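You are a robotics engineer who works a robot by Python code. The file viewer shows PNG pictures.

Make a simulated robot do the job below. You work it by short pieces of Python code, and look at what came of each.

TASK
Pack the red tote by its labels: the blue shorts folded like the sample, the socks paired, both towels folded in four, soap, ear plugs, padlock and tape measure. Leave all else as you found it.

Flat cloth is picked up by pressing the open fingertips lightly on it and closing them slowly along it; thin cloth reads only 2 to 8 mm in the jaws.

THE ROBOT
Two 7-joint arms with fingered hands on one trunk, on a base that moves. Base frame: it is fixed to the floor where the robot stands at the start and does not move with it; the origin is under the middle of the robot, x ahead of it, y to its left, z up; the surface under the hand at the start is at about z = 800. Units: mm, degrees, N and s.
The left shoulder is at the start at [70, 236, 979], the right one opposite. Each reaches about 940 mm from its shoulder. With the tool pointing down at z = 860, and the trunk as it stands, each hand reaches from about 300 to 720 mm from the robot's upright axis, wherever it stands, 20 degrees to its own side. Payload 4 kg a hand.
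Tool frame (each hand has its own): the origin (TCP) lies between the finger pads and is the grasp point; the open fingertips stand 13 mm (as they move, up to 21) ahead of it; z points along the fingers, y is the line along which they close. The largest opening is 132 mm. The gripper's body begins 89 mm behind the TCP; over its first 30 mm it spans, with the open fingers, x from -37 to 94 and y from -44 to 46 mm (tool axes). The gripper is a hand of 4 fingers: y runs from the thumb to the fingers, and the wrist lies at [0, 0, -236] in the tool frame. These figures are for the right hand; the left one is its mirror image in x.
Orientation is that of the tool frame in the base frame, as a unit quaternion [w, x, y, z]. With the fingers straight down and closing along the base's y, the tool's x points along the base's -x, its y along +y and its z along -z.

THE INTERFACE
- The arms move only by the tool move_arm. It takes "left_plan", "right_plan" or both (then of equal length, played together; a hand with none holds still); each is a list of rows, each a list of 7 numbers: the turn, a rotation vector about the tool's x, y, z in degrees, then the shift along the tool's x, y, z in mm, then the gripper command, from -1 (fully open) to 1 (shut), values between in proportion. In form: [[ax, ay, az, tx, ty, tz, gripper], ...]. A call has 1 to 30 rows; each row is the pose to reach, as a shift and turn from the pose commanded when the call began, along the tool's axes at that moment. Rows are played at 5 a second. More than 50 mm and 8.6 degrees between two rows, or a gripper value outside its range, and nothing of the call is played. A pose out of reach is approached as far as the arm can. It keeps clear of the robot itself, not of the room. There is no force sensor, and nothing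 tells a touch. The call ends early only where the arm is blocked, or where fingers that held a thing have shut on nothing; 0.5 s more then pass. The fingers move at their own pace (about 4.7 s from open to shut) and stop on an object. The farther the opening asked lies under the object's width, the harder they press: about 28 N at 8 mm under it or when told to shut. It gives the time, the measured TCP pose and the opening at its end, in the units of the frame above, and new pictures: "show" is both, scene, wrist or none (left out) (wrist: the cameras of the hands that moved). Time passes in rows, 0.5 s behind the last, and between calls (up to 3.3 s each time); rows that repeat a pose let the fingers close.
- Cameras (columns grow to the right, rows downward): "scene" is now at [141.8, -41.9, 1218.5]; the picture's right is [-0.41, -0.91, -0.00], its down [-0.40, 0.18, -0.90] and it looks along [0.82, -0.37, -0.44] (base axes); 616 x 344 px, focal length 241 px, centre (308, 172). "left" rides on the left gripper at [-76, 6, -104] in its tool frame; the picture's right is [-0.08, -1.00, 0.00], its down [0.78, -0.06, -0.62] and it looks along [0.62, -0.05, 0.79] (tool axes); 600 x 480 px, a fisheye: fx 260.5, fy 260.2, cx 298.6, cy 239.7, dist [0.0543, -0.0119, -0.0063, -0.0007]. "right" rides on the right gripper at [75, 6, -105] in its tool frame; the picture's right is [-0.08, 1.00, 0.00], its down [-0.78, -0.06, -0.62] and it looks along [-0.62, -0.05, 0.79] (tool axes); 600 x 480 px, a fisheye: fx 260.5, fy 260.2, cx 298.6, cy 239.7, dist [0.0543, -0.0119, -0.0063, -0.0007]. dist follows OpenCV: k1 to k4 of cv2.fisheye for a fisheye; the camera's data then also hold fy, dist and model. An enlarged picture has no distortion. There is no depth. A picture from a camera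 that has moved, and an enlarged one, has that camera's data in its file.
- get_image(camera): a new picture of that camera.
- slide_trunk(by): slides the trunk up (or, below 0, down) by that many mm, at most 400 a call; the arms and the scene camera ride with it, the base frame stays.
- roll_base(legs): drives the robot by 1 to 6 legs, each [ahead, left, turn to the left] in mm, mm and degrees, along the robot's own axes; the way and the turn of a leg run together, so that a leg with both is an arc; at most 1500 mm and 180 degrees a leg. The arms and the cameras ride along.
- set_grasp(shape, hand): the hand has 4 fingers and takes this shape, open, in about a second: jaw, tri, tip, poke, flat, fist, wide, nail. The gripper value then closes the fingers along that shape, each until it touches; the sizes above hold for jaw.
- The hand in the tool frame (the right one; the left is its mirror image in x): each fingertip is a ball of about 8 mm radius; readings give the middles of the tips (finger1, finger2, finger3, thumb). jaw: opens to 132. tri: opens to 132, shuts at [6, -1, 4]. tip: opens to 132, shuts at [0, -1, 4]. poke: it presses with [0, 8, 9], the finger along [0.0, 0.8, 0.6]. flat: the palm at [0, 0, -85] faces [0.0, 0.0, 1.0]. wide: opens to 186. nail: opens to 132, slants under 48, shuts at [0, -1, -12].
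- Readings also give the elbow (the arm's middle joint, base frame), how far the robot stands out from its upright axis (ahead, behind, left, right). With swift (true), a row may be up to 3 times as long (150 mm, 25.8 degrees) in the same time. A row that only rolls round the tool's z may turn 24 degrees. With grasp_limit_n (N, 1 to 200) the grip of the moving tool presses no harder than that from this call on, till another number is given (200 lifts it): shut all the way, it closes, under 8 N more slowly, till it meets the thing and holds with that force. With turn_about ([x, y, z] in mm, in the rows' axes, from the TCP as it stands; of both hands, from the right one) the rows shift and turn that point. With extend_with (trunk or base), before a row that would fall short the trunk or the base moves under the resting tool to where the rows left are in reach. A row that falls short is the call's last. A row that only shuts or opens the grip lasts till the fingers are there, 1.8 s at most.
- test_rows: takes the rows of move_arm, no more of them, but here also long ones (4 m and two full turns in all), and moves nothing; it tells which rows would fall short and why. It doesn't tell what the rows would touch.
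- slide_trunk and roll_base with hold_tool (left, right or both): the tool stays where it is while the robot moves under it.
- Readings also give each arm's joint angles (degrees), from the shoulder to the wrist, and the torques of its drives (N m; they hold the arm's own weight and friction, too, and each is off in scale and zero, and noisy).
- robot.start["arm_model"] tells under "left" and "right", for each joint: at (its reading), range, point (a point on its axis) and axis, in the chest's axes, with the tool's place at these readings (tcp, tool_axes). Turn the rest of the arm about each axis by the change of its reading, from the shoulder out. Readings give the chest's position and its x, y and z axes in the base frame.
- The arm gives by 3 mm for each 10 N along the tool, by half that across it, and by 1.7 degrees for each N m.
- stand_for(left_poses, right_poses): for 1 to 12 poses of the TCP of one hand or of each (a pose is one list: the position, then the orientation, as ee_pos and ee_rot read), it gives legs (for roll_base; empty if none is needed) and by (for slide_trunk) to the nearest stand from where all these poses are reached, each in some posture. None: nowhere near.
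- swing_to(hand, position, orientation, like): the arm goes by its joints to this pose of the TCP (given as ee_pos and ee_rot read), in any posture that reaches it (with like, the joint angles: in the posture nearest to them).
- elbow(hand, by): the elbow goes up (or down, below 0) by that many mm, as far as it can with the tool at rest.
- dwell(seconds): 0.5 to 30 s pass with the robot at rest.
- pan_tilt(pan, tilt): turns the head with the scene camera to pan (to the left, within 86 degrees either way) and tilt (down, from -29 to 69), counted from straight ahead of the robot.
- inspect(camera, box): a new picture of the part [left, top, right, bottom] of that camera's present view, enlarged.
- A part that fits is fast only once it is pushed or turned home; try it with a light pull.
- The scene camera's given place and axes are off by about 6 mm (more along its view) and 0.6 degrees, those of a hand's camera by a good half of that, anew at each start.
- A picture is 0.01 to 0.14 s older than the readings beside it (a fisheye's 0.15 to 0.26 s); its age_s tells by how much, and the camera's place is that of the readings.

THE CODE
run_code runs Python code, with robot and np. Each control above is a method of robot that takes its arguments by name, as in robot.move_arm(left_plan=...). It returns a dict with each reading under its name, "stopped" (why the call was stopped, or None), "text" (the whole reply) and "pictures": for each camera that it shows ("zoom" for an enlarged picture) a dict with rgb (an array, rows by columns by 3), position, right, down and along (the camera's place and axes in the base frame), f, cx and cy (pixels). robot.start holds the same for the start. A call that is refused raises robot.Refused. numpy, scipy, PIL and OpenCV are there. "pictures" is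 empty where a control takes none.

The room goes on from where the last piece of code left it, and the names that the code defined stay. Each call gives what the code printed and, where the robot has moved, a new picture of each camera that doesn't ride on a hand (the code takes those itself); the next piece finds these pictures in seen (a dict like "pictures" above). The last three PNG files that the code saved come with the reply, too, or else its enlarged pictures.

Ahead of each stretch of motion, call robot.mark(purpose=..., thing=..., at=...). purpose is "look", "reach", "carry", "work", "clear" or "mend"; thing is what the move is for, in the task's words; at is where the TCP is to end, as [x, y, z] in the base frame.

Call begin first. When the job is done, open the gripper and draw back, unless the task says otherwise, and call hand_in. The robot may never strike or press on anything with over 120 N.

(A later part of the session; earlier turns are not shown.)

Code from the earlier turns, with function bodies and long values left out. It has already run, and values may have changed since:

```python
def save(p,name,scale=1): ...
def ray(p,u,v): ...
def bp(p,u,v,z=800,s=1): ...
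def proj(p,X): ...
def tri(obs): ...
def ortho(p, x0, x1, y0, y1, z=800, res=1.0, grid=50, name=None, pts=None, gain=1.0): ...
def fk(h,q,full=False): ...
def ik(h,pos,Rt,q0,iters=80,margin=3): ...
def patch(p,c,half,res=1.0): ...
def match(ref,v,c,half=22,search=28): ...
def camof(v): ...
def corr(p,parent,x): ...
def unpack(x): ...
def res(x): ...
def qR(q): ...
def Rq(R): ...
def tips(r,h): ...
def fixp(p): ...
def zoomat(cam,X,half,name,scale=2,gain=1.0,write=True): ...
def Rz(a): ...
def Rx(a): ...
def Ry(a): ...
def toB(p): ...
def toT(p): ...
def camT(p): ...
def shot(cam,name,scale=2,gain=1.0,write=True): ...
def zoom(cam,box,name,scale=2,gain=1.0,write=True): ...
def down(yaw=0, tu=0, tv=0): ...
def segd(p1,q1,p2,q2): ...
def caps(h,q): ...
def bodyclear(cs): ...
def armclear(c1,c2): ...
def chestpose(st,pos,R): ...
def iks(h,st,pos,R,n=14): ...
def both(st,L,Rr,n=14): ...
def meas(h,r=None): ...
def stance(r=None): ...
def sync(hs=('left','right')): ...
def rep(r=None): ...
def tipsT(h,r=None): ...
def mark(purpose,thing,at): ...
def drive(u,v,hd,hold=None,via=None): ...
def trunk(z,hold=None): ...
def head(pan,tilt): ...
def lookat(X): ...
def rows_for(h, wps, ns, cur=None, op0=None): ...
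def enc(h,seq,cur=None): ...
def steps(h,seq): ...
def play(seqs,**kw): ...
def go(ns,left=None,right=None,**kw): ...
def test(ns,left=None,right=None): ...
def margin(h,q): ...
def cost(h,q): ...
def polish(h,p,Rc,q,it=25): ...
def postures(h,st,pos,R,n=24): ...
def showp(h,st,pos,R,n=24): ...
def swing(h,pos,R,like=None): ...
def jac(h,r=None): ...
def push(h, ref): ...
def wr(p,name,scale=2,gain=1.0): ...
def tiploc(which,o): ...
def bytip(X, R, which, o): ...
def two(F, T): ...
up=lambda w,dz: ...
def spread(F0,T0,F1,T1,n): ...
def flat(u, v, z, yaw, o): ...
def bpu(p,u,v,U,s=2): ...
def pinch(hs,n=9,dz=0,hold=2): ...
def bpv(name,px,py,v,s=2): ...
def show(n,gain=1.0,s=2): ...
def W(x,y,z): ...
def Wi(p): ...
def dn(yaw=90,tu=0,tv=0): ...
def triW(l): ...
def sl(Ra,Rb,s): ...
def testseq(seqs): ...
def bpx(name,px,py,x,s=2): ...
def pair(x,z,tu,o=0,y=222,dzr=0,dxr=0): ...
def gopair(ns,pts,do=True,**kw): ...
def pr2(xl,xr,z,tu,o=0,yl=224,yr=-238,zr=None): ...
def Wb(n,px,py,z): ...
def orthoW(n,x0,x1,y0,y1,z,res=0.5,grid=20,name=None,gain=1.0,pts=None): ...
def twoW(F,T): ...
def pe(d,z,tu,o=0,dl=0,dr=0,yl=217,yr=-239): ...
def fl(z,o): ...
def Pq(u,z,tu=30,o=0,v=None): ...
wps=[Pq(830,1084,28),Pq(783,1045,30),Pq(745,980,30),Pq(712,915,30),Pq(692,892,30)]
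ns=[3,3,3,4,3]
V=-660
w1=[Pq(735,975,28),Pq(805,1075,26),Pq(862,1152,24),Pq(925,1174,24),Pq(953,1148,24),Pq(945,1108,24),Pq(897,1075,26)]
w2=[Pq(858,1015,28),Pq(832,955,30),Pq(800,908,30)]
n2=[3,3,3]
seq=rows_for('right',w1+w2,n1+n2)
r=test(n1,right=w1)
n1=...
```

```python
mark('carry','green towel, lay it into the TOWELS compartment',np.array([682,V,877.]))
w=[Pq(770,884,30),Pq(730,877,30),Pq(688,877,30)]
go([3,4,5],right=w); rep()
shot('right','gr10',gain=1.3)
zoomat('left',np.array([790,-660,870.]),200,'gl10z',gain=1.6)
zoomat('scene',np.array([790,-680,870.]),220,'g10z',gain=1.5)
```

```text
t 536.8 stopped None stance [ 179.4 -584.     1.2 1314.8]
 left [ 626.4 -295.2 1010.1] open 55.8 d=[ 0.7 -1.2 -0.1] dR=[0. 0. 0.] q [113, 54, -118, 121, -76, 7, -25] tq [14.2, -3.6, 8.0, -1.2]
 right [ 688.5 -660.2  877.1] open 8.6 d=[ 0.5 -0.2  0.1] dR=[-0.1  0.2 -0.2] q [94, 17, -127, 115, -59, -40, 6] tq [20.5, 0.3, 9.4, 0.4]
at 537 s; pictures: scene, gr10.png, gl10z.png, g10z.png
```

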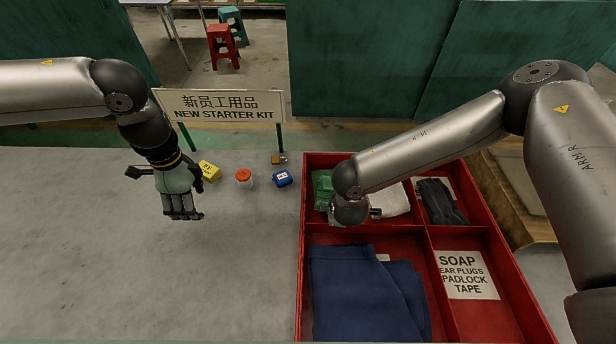

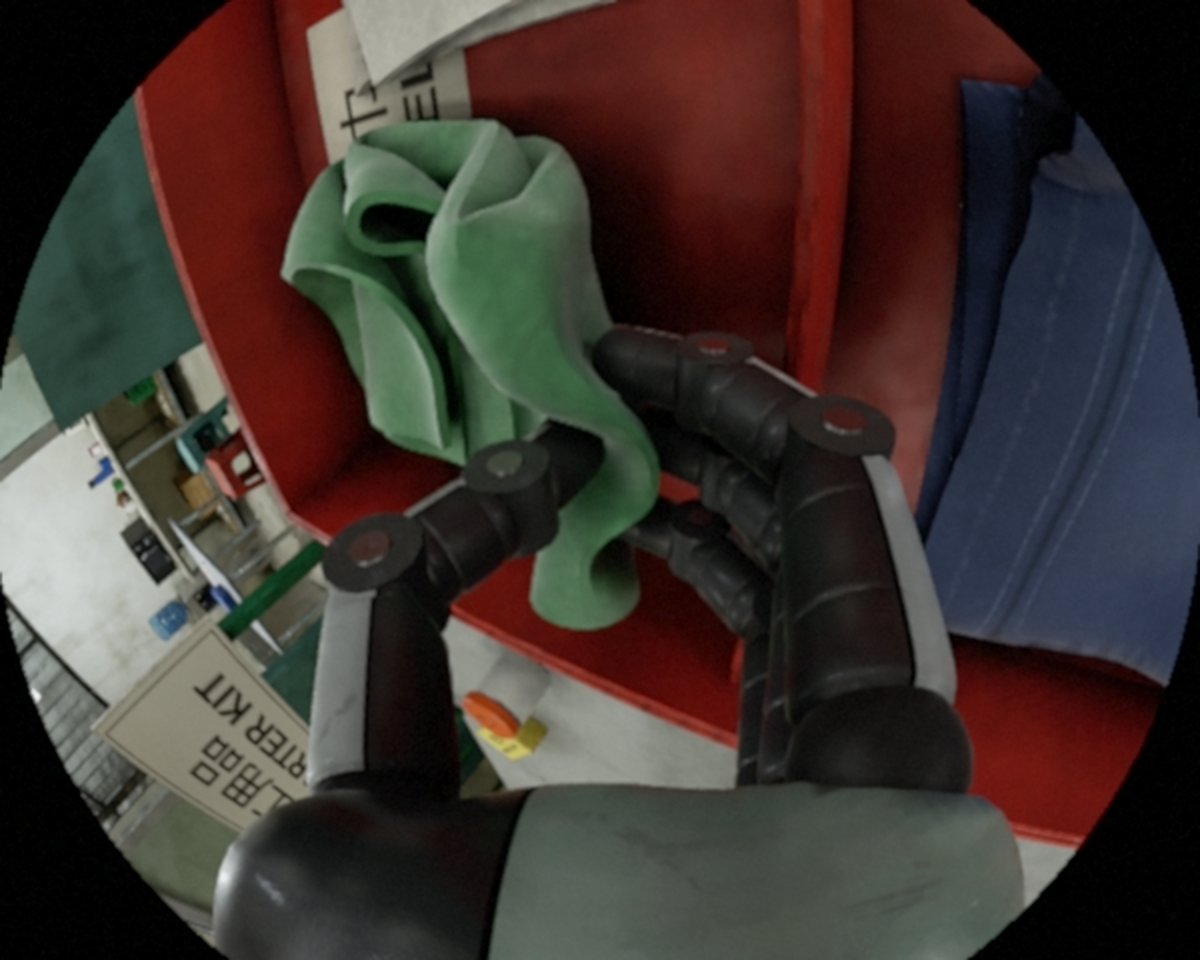

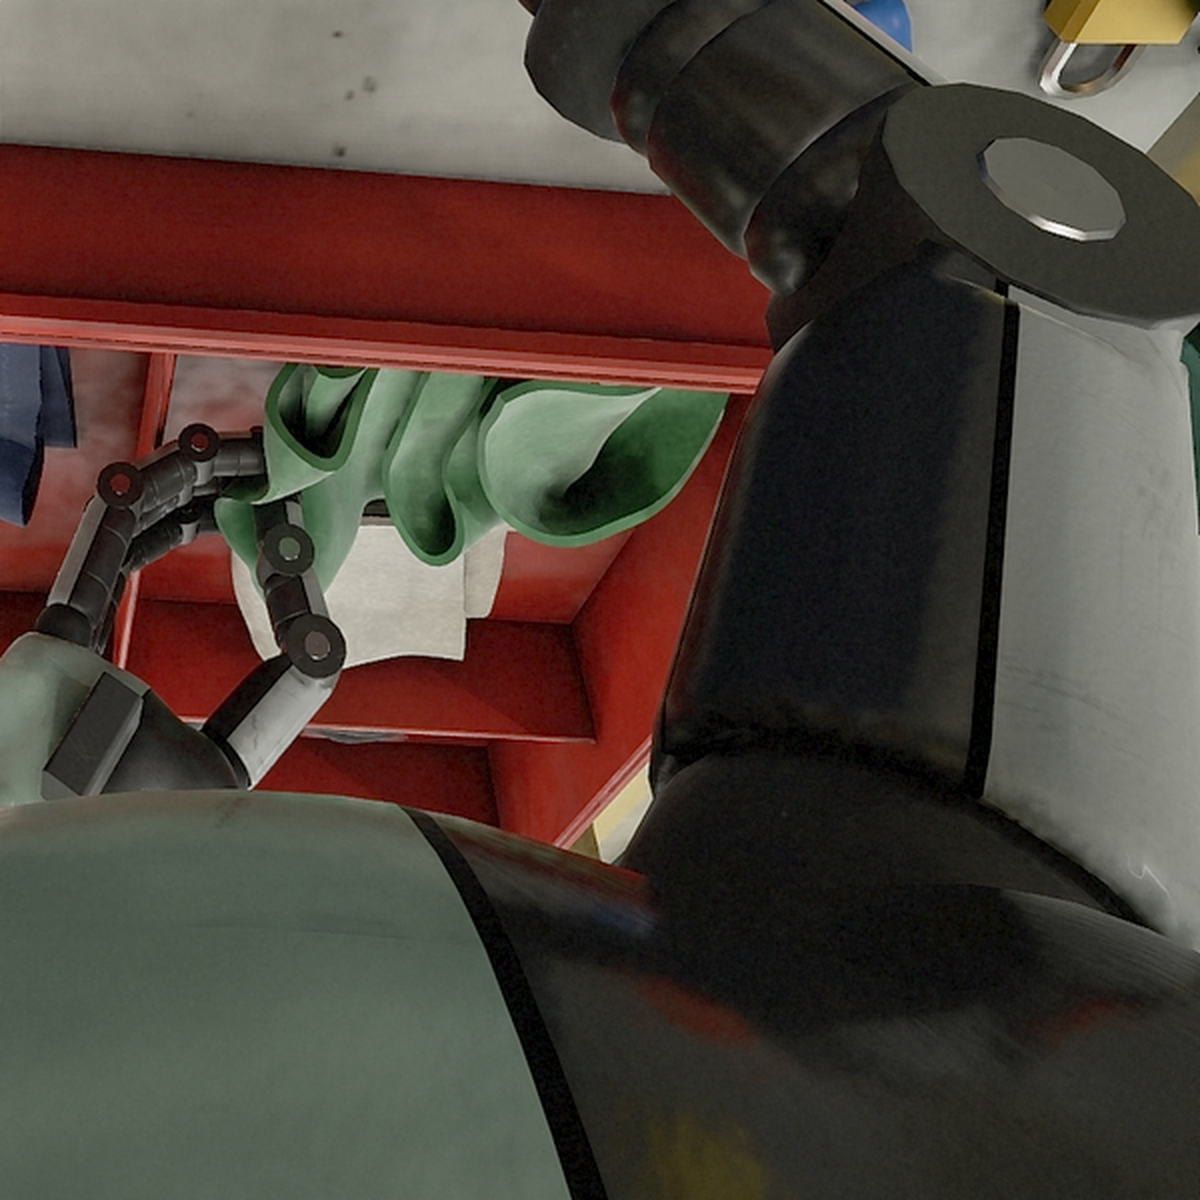

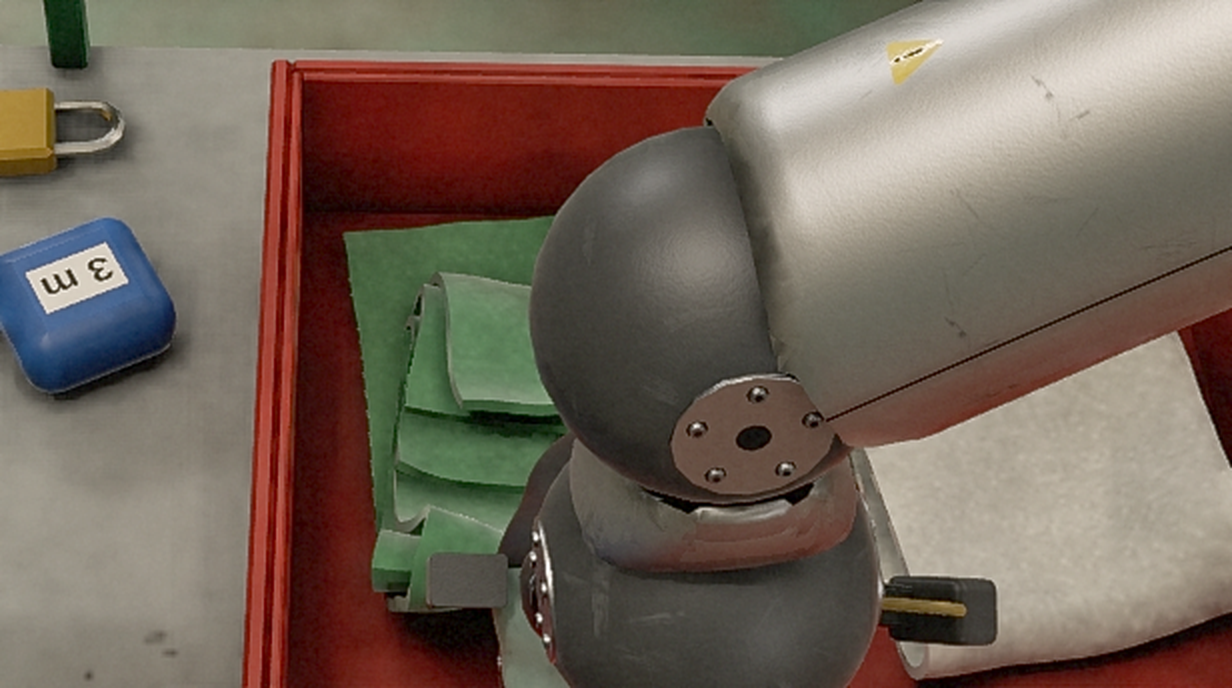

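```python
mark('mend','green towel, unfold the flopped ends',np.array([850,V,1012.]))
w=[Pq(752,918,30),Pq(815,972,28),Pq(852,1012,26)]
go([4,4,3],right=w); rep()
shot('right','gr11',gain=1.3)
zoomat('left',np.array([830,-660,870.]),200,'gl11z',gain=1.6)
zoomat('scene',np.array([820,-680,890.]),220,'g11z',gain=1.5)
```

```text
t 539.6 stopped None stance [ 179.4 -584.     1.2 1314.9]
 left [ 626.5 -295.2 1010. ] open 55.8 d=[ 0.8 -1.2 -0.2] dR=[0. 0. 0.] q [114, 54, -118, 121, -76, 7, -25] tq [15.1, -3.1, 8.1, -1.4]
 right [ 852.7 -660.2 1011.4] open 8.6 d=[ 0.7 -0.2 -0.6] dR=[-0.1  0.1  0. ] q [107, 18, -118, 90, -59, -9, -18] tq [27.9, 1.8, 10.8, -2.4]
at 540 s; pictures: scene, gr11.png, gl11z.png, g11z.png
```

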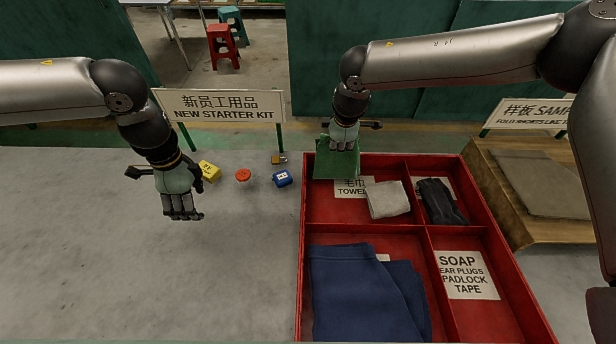

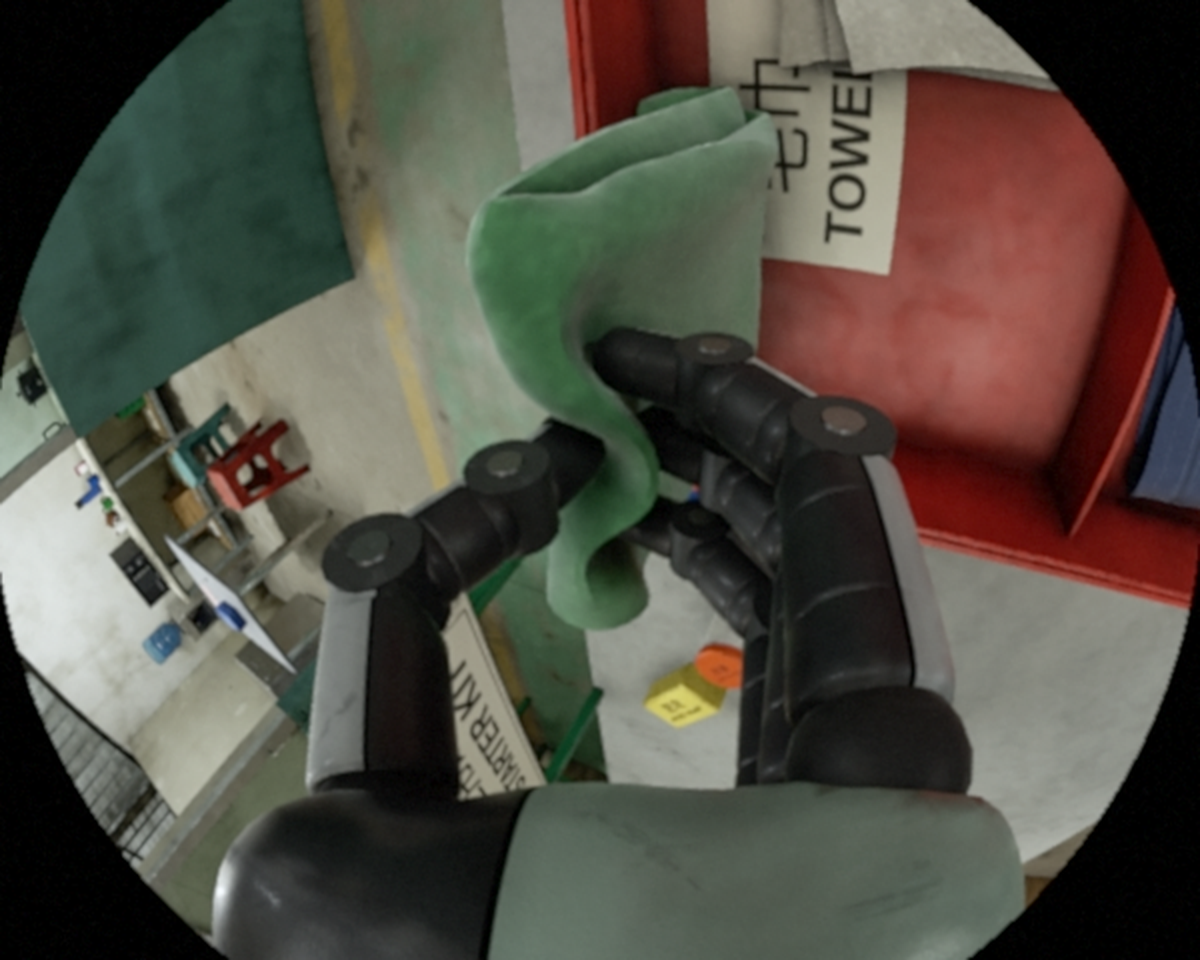

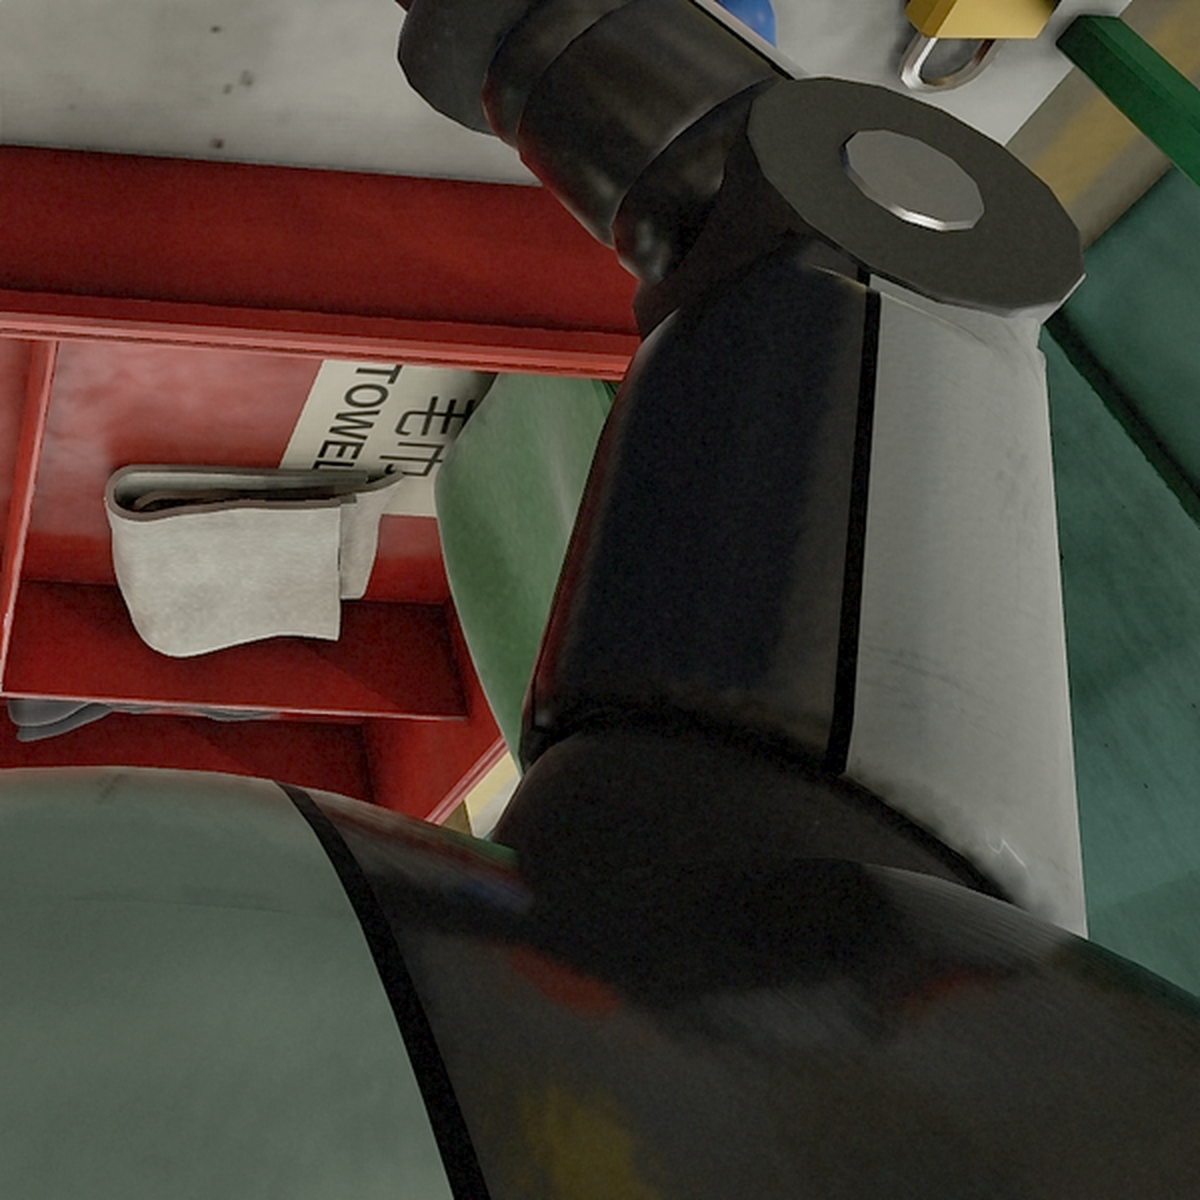

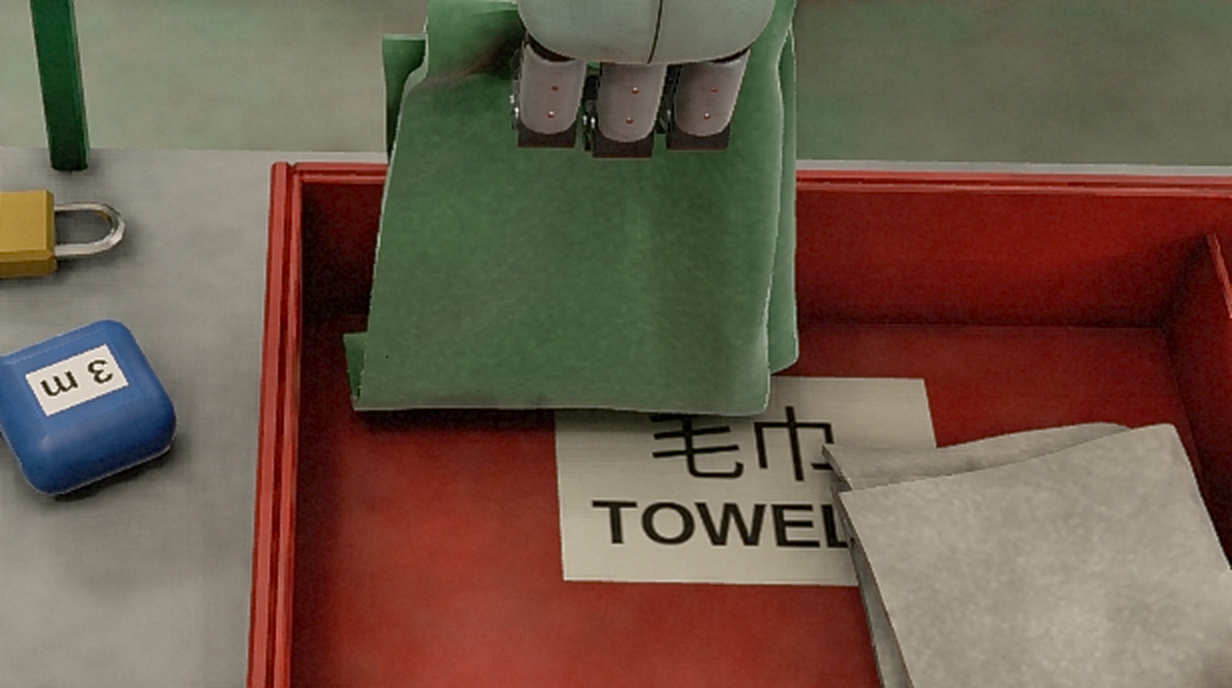

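```python
mark('carry','green towel, lay it into the TOWELS compartment',np.array([684,V,875.]))
w=[Pq(812,972,28),Pq(748,915,30),Pq(705,884,30),Pq(686,875,30)]
go([3,4,3,2],right=w); rep()
shot('right','gr12',gain=1.3)
zoomat('left',np.array([790,-660,870.]),200,'gl12z',gain=1.6)
zoomat('scene',np.array([790,-680,870.]),220,'g12z',gain=1.5)
```

```text
t 543.0 stopped None stance [ 179.5 -584.     1.2 1315. ]
 left [ 626.6 -295.1 1009.8] open 55.8 d=[ 0.9 -1.1 -0.4] dR=[0. 0. 0.] q [113, 54, -118, 121, -76, 7, -25] tq [14.6, -3.2, 8.3, -1.0]
 right [ 688.4 -659.9  876.2] open 8.6 d=[2.4 0.1 1.2] dR=[0.2 0.1 0. ] q [94, 17, -126, 115, -58, -41, 5] tq [18.4, 1.4, 6.3, 1.6]
at 543 s; pictures: scene, gr12.png, gl12z.png, g12z.png
```

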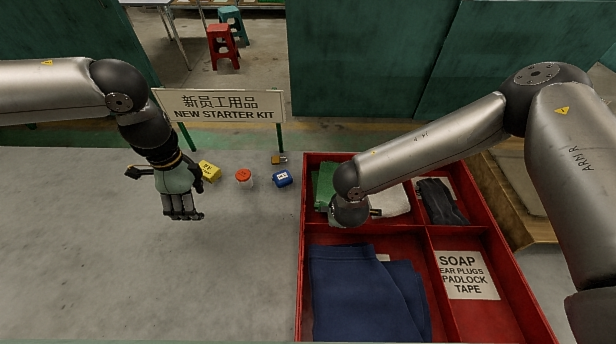

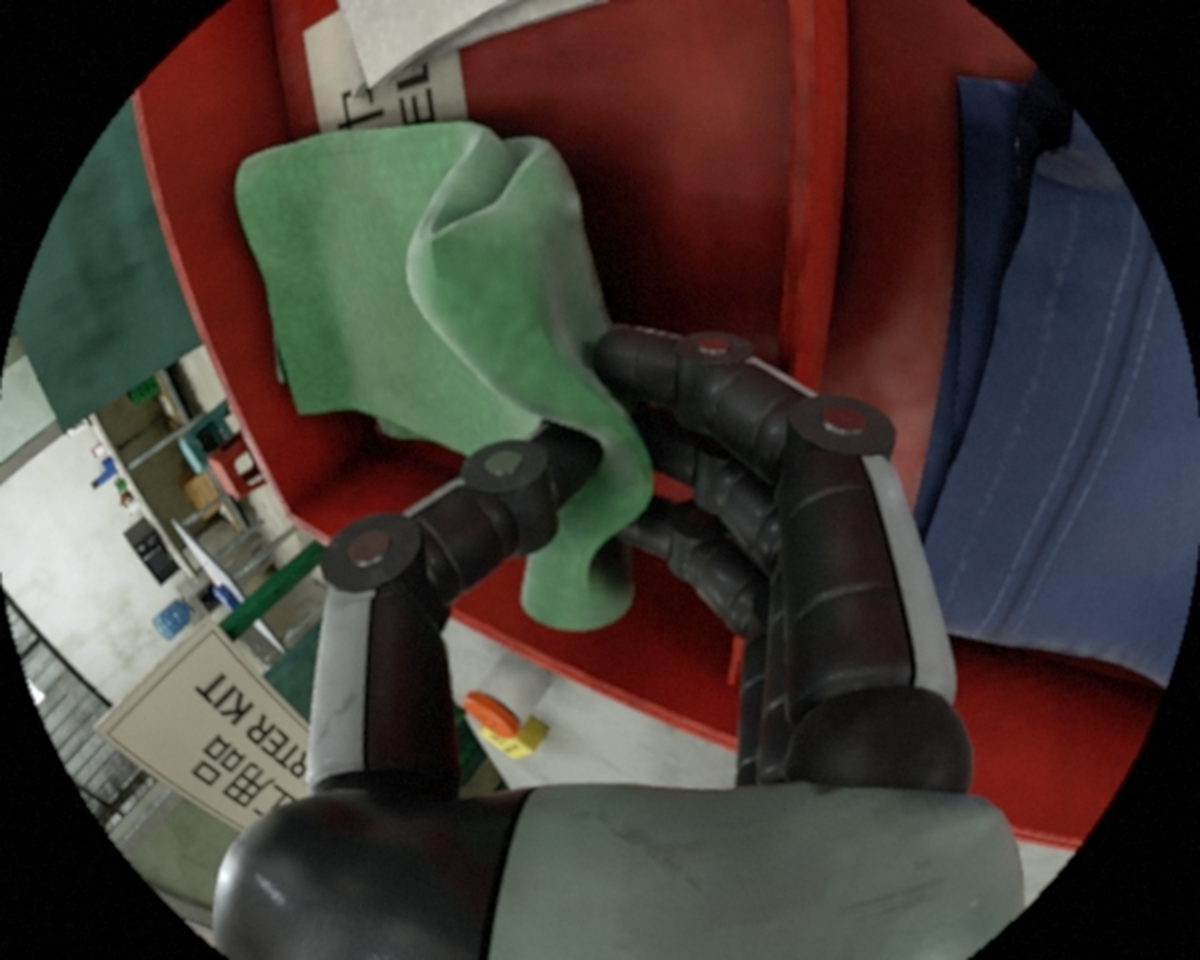

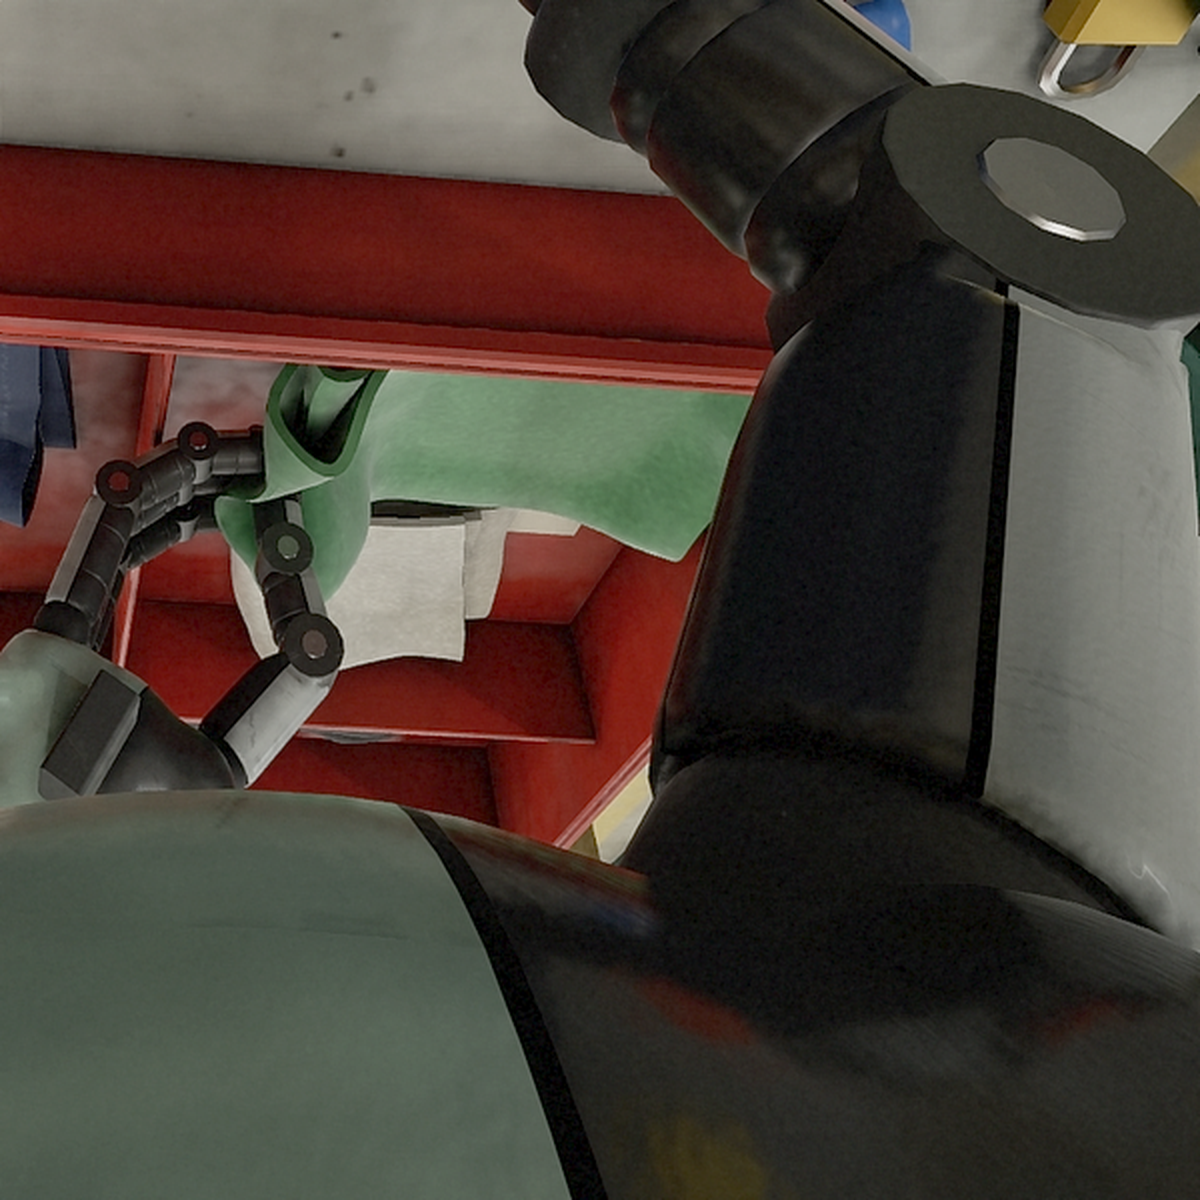

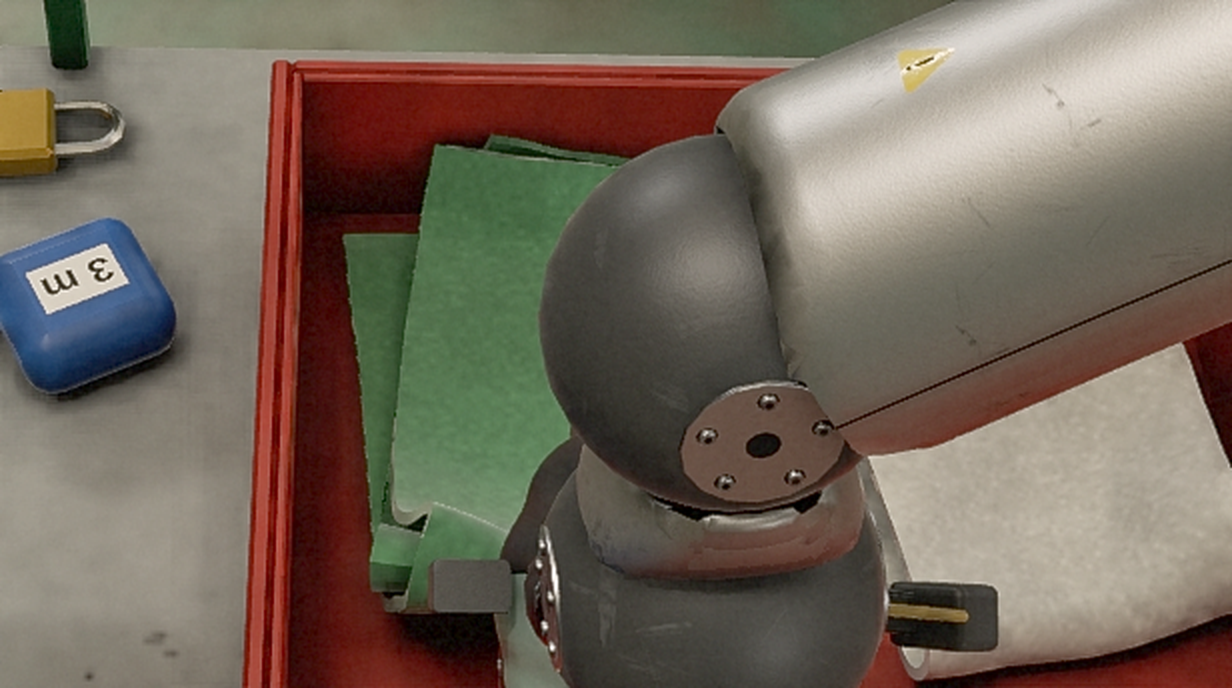

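```python
mark('clear','green towel',np.array([600,-720,1020.]))
w=[Pq(688,882,30,8),Pq(697,892,30,30),Pq(690,915,30,42),Pq(660,975,26,50),Pq(590,1030,15,60,v=-760)]
ns=[2,3,3,3,5]
r=test(ns,right=w)
if 'short' not in r['text']:
    go(ns,right=w); rep()
    shot('right','gr13',gain=1.3)
    zoomat('left',np.array([790,-660,850.]),200,'gl13z',gain=1.6)
    zoomat('scene',np.array([780,-700,830.]),200,'g13z',gain=1.5)
```

```text
right max step [35.7  2.6]
every row is in reach
right fingertips at the last pose, as now bent (base frame): [[643.0, -735.0, 1025.0], [636.0, -713.0, 1021.0], [640.0, -689.0, 1025.0], [656.0, -711.0, 1031.0]]
t 546.7 stopped None stance [ 179.4 -584.     1.2 1315.5]
 left [ 626.8 -295.5 1009.9] open 55.8 d=[ 1.2 -1.5 -0.3] dR=[-0.1  0.1  0. ] q [113, 54, -118, 121, -76, 7, -25] tq [14.8, -3.2, 8.0, -1.4]
 right [ 590.7 -759.9 1029.9] open 58.8 d=[ 0.7  0.1 -0.1] dR=[ 0.2 -0.1  0.2] q [117, 43, -117, 143, -72, -9, 7] tq [16.8, -1.0, 8.5, -1.5]
at 547 s; pictures: scene, gr13.png, gl13z.png, g13z.png
```

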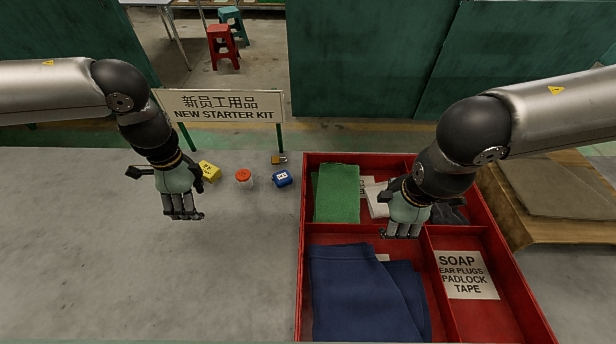

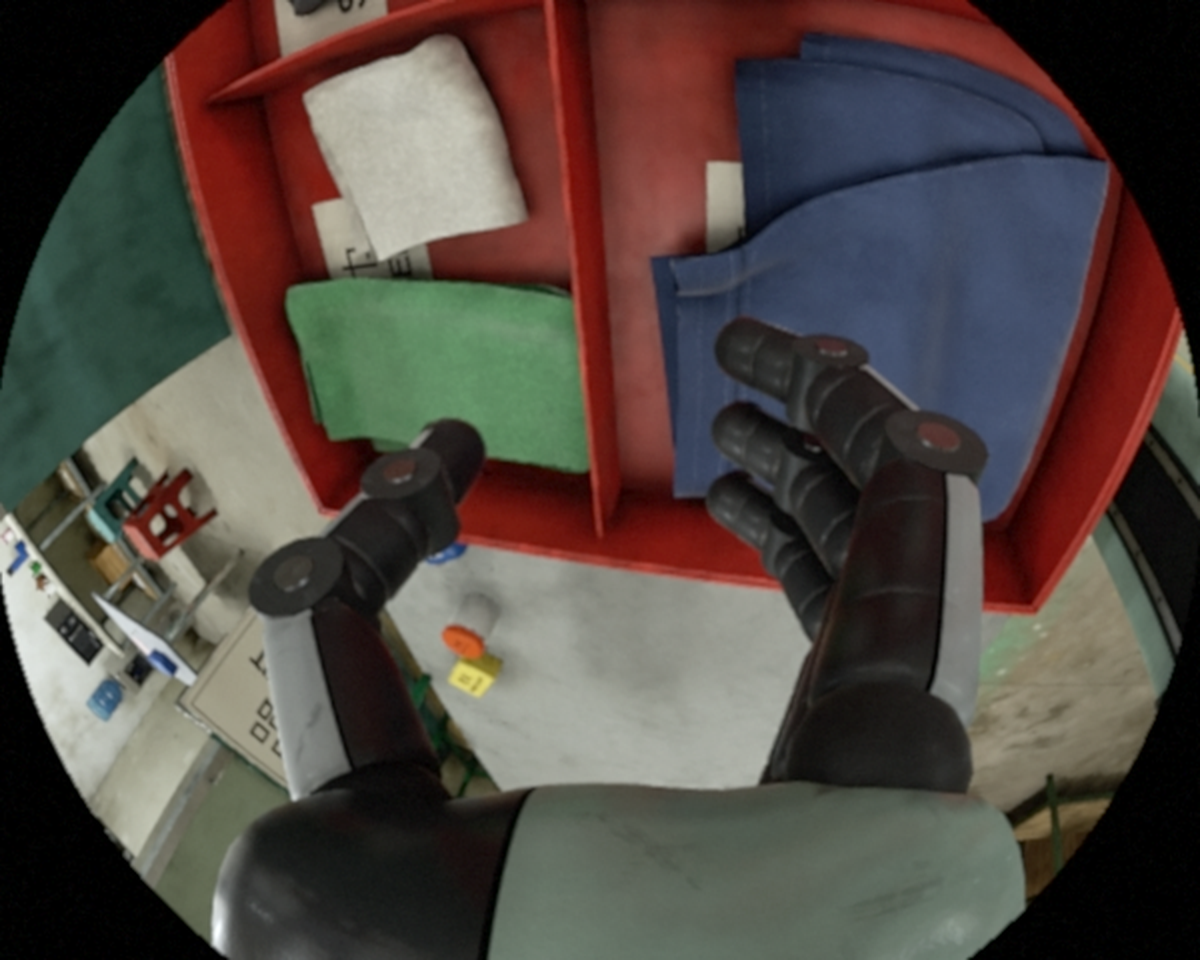

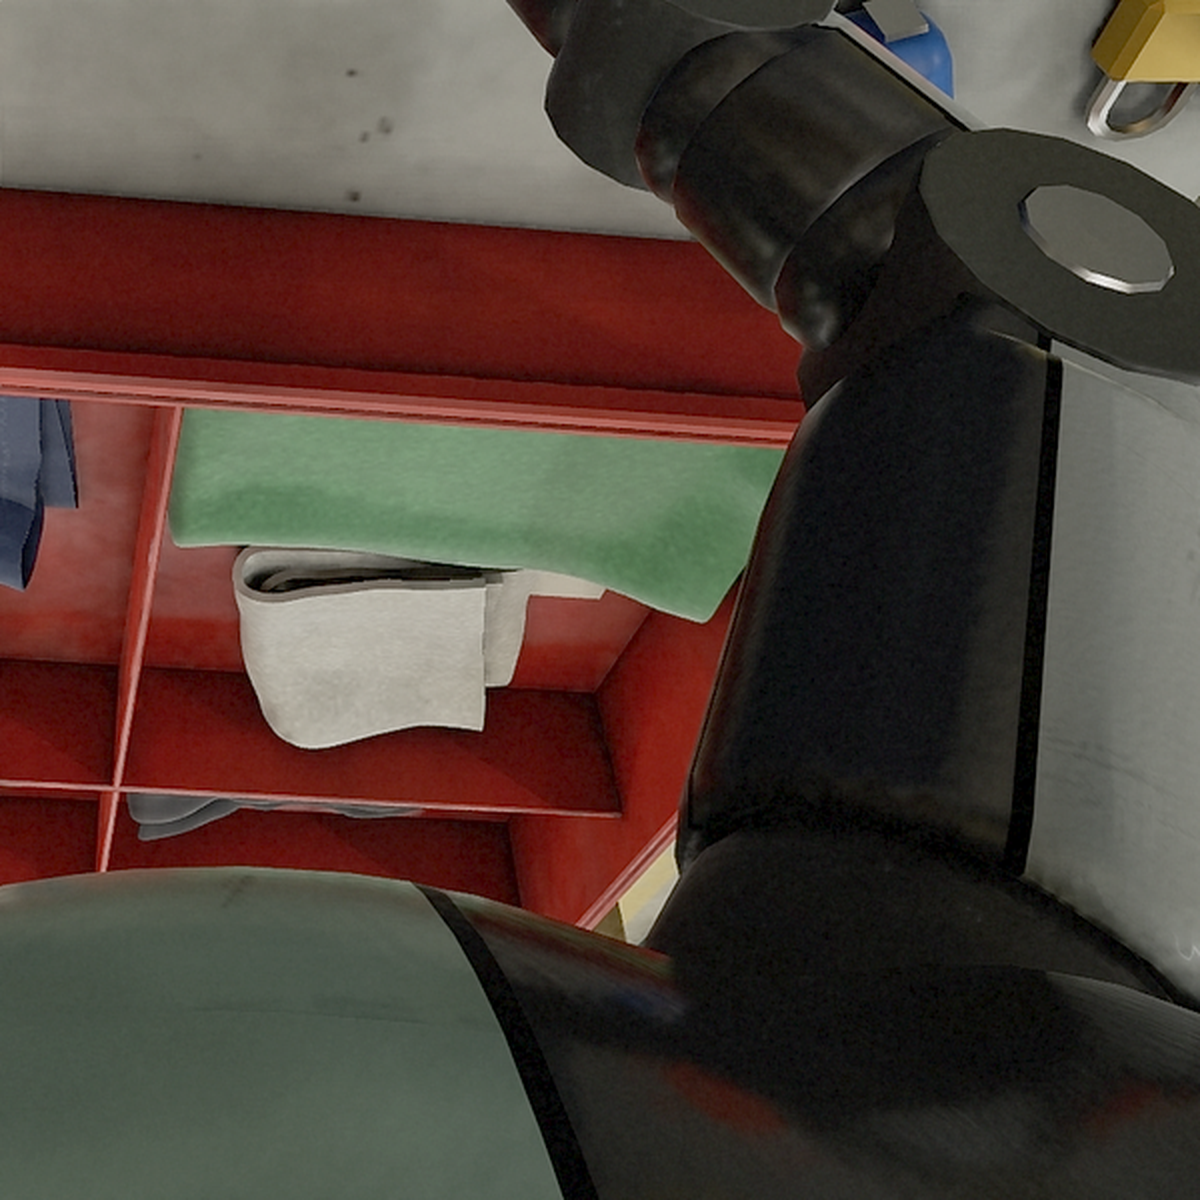

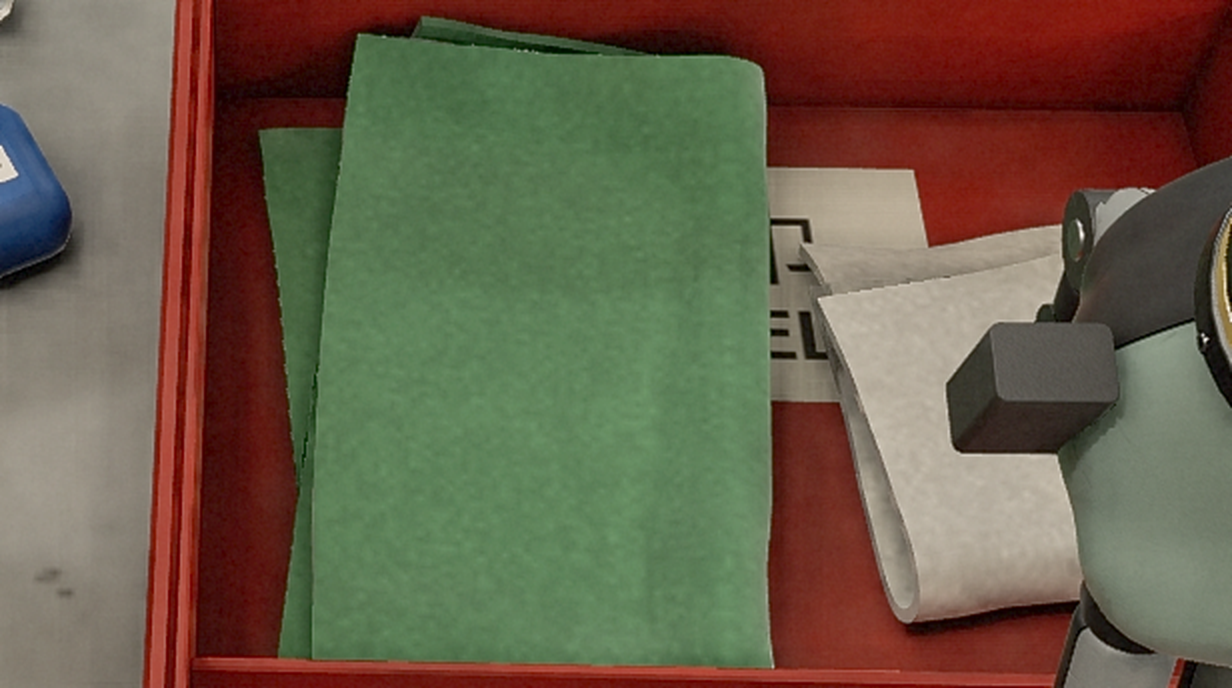

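```python
print('top outer',tri([('g13z',357,35,2),('gr13',330,440,2)]))
print('top inner',tri([('g13z',422,18,2),('gr13',318,422,2)]))
print('bottom outer',tri([('g13z',260,130,2),('gr13',376,451,2)]))
print('top right',tri([('g13z',762,65,2),('gr13',288,290,2)]), tri([('g13z',762,65,2),('gl13z',708,622,2)]))
zoomat('right',np.array([800,-660,825.]),170,'gr13z',gain=1.5)
ortho('g13z',620,960,-800,-530,z=825,res=0.4,grid=20,name='g13o')
```

```text
top outer (array([ 910.3, -613.8,  843.1]), [3.5, 3.5])
top inner (array([ 912.8, -636.3,  847.8]), [1.9, 1.9])
bottom outer (array([ 892.8, -579.4,  809.8]), [3.1, 3.1])
top right (array([ 901. , -757.1,  838.5]), [1.6, 1.6]) (array([ 902.5, -754.7,  846.2]), [7.6, 7.6])
at 547 s; pictures: gr13z.png, g13o.png
```

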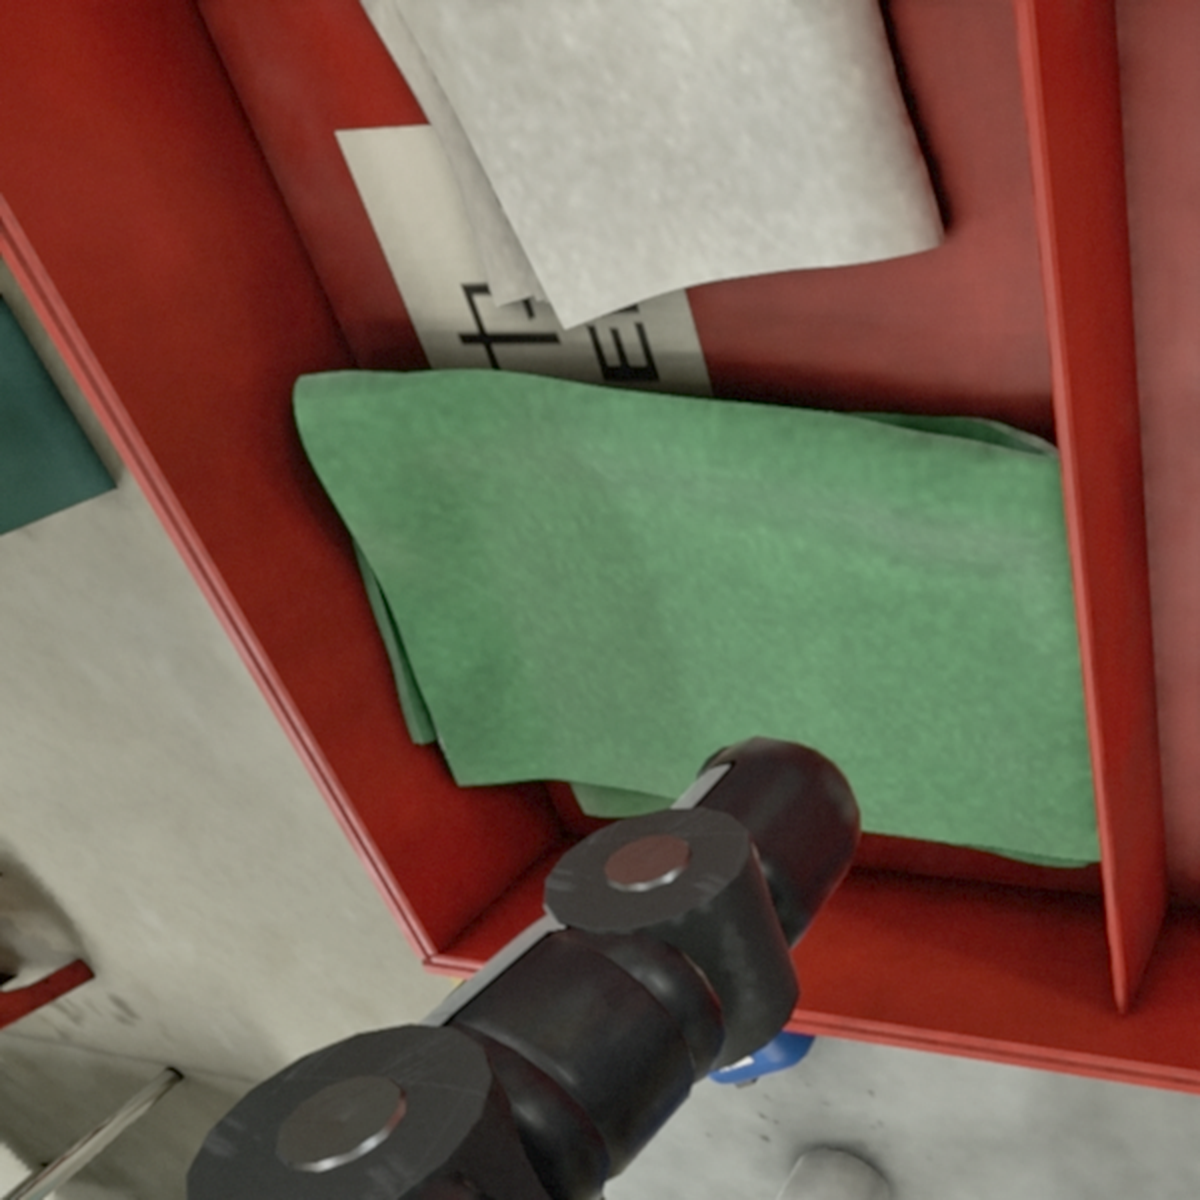

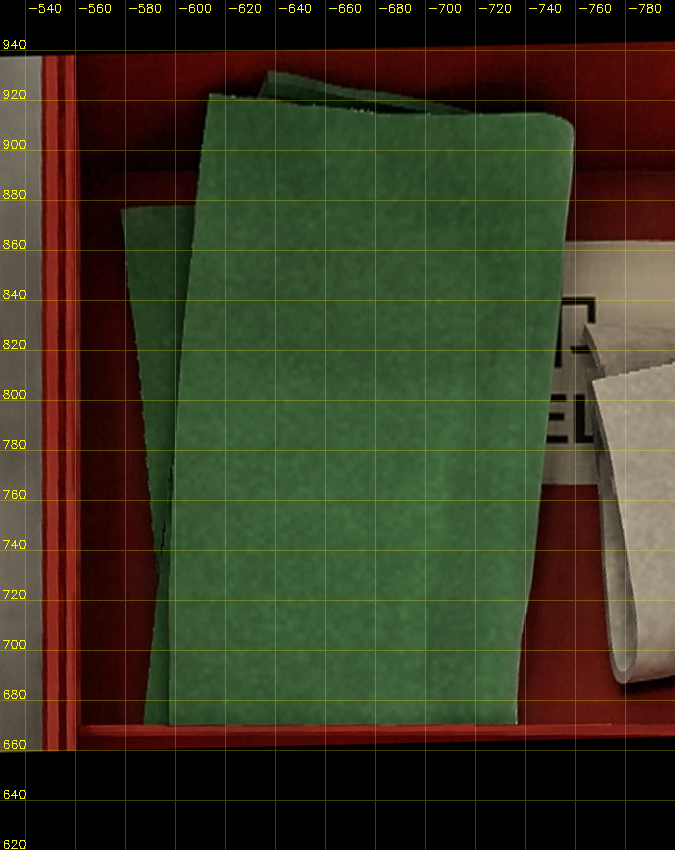

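```python
zoomat('scene',np.array([870,-250,820.]),140,'s1a',gain=1.3)
zoomat('scene',np.array([890,-430,820.]),140,'s1b',gain=1.3)
zoomat('left',np.array([865,-260,825.]),150,'s1l',gain=1.4)
```

```text
at 547 s; pictures: s1a.png, s1b.png, s1l.png
```

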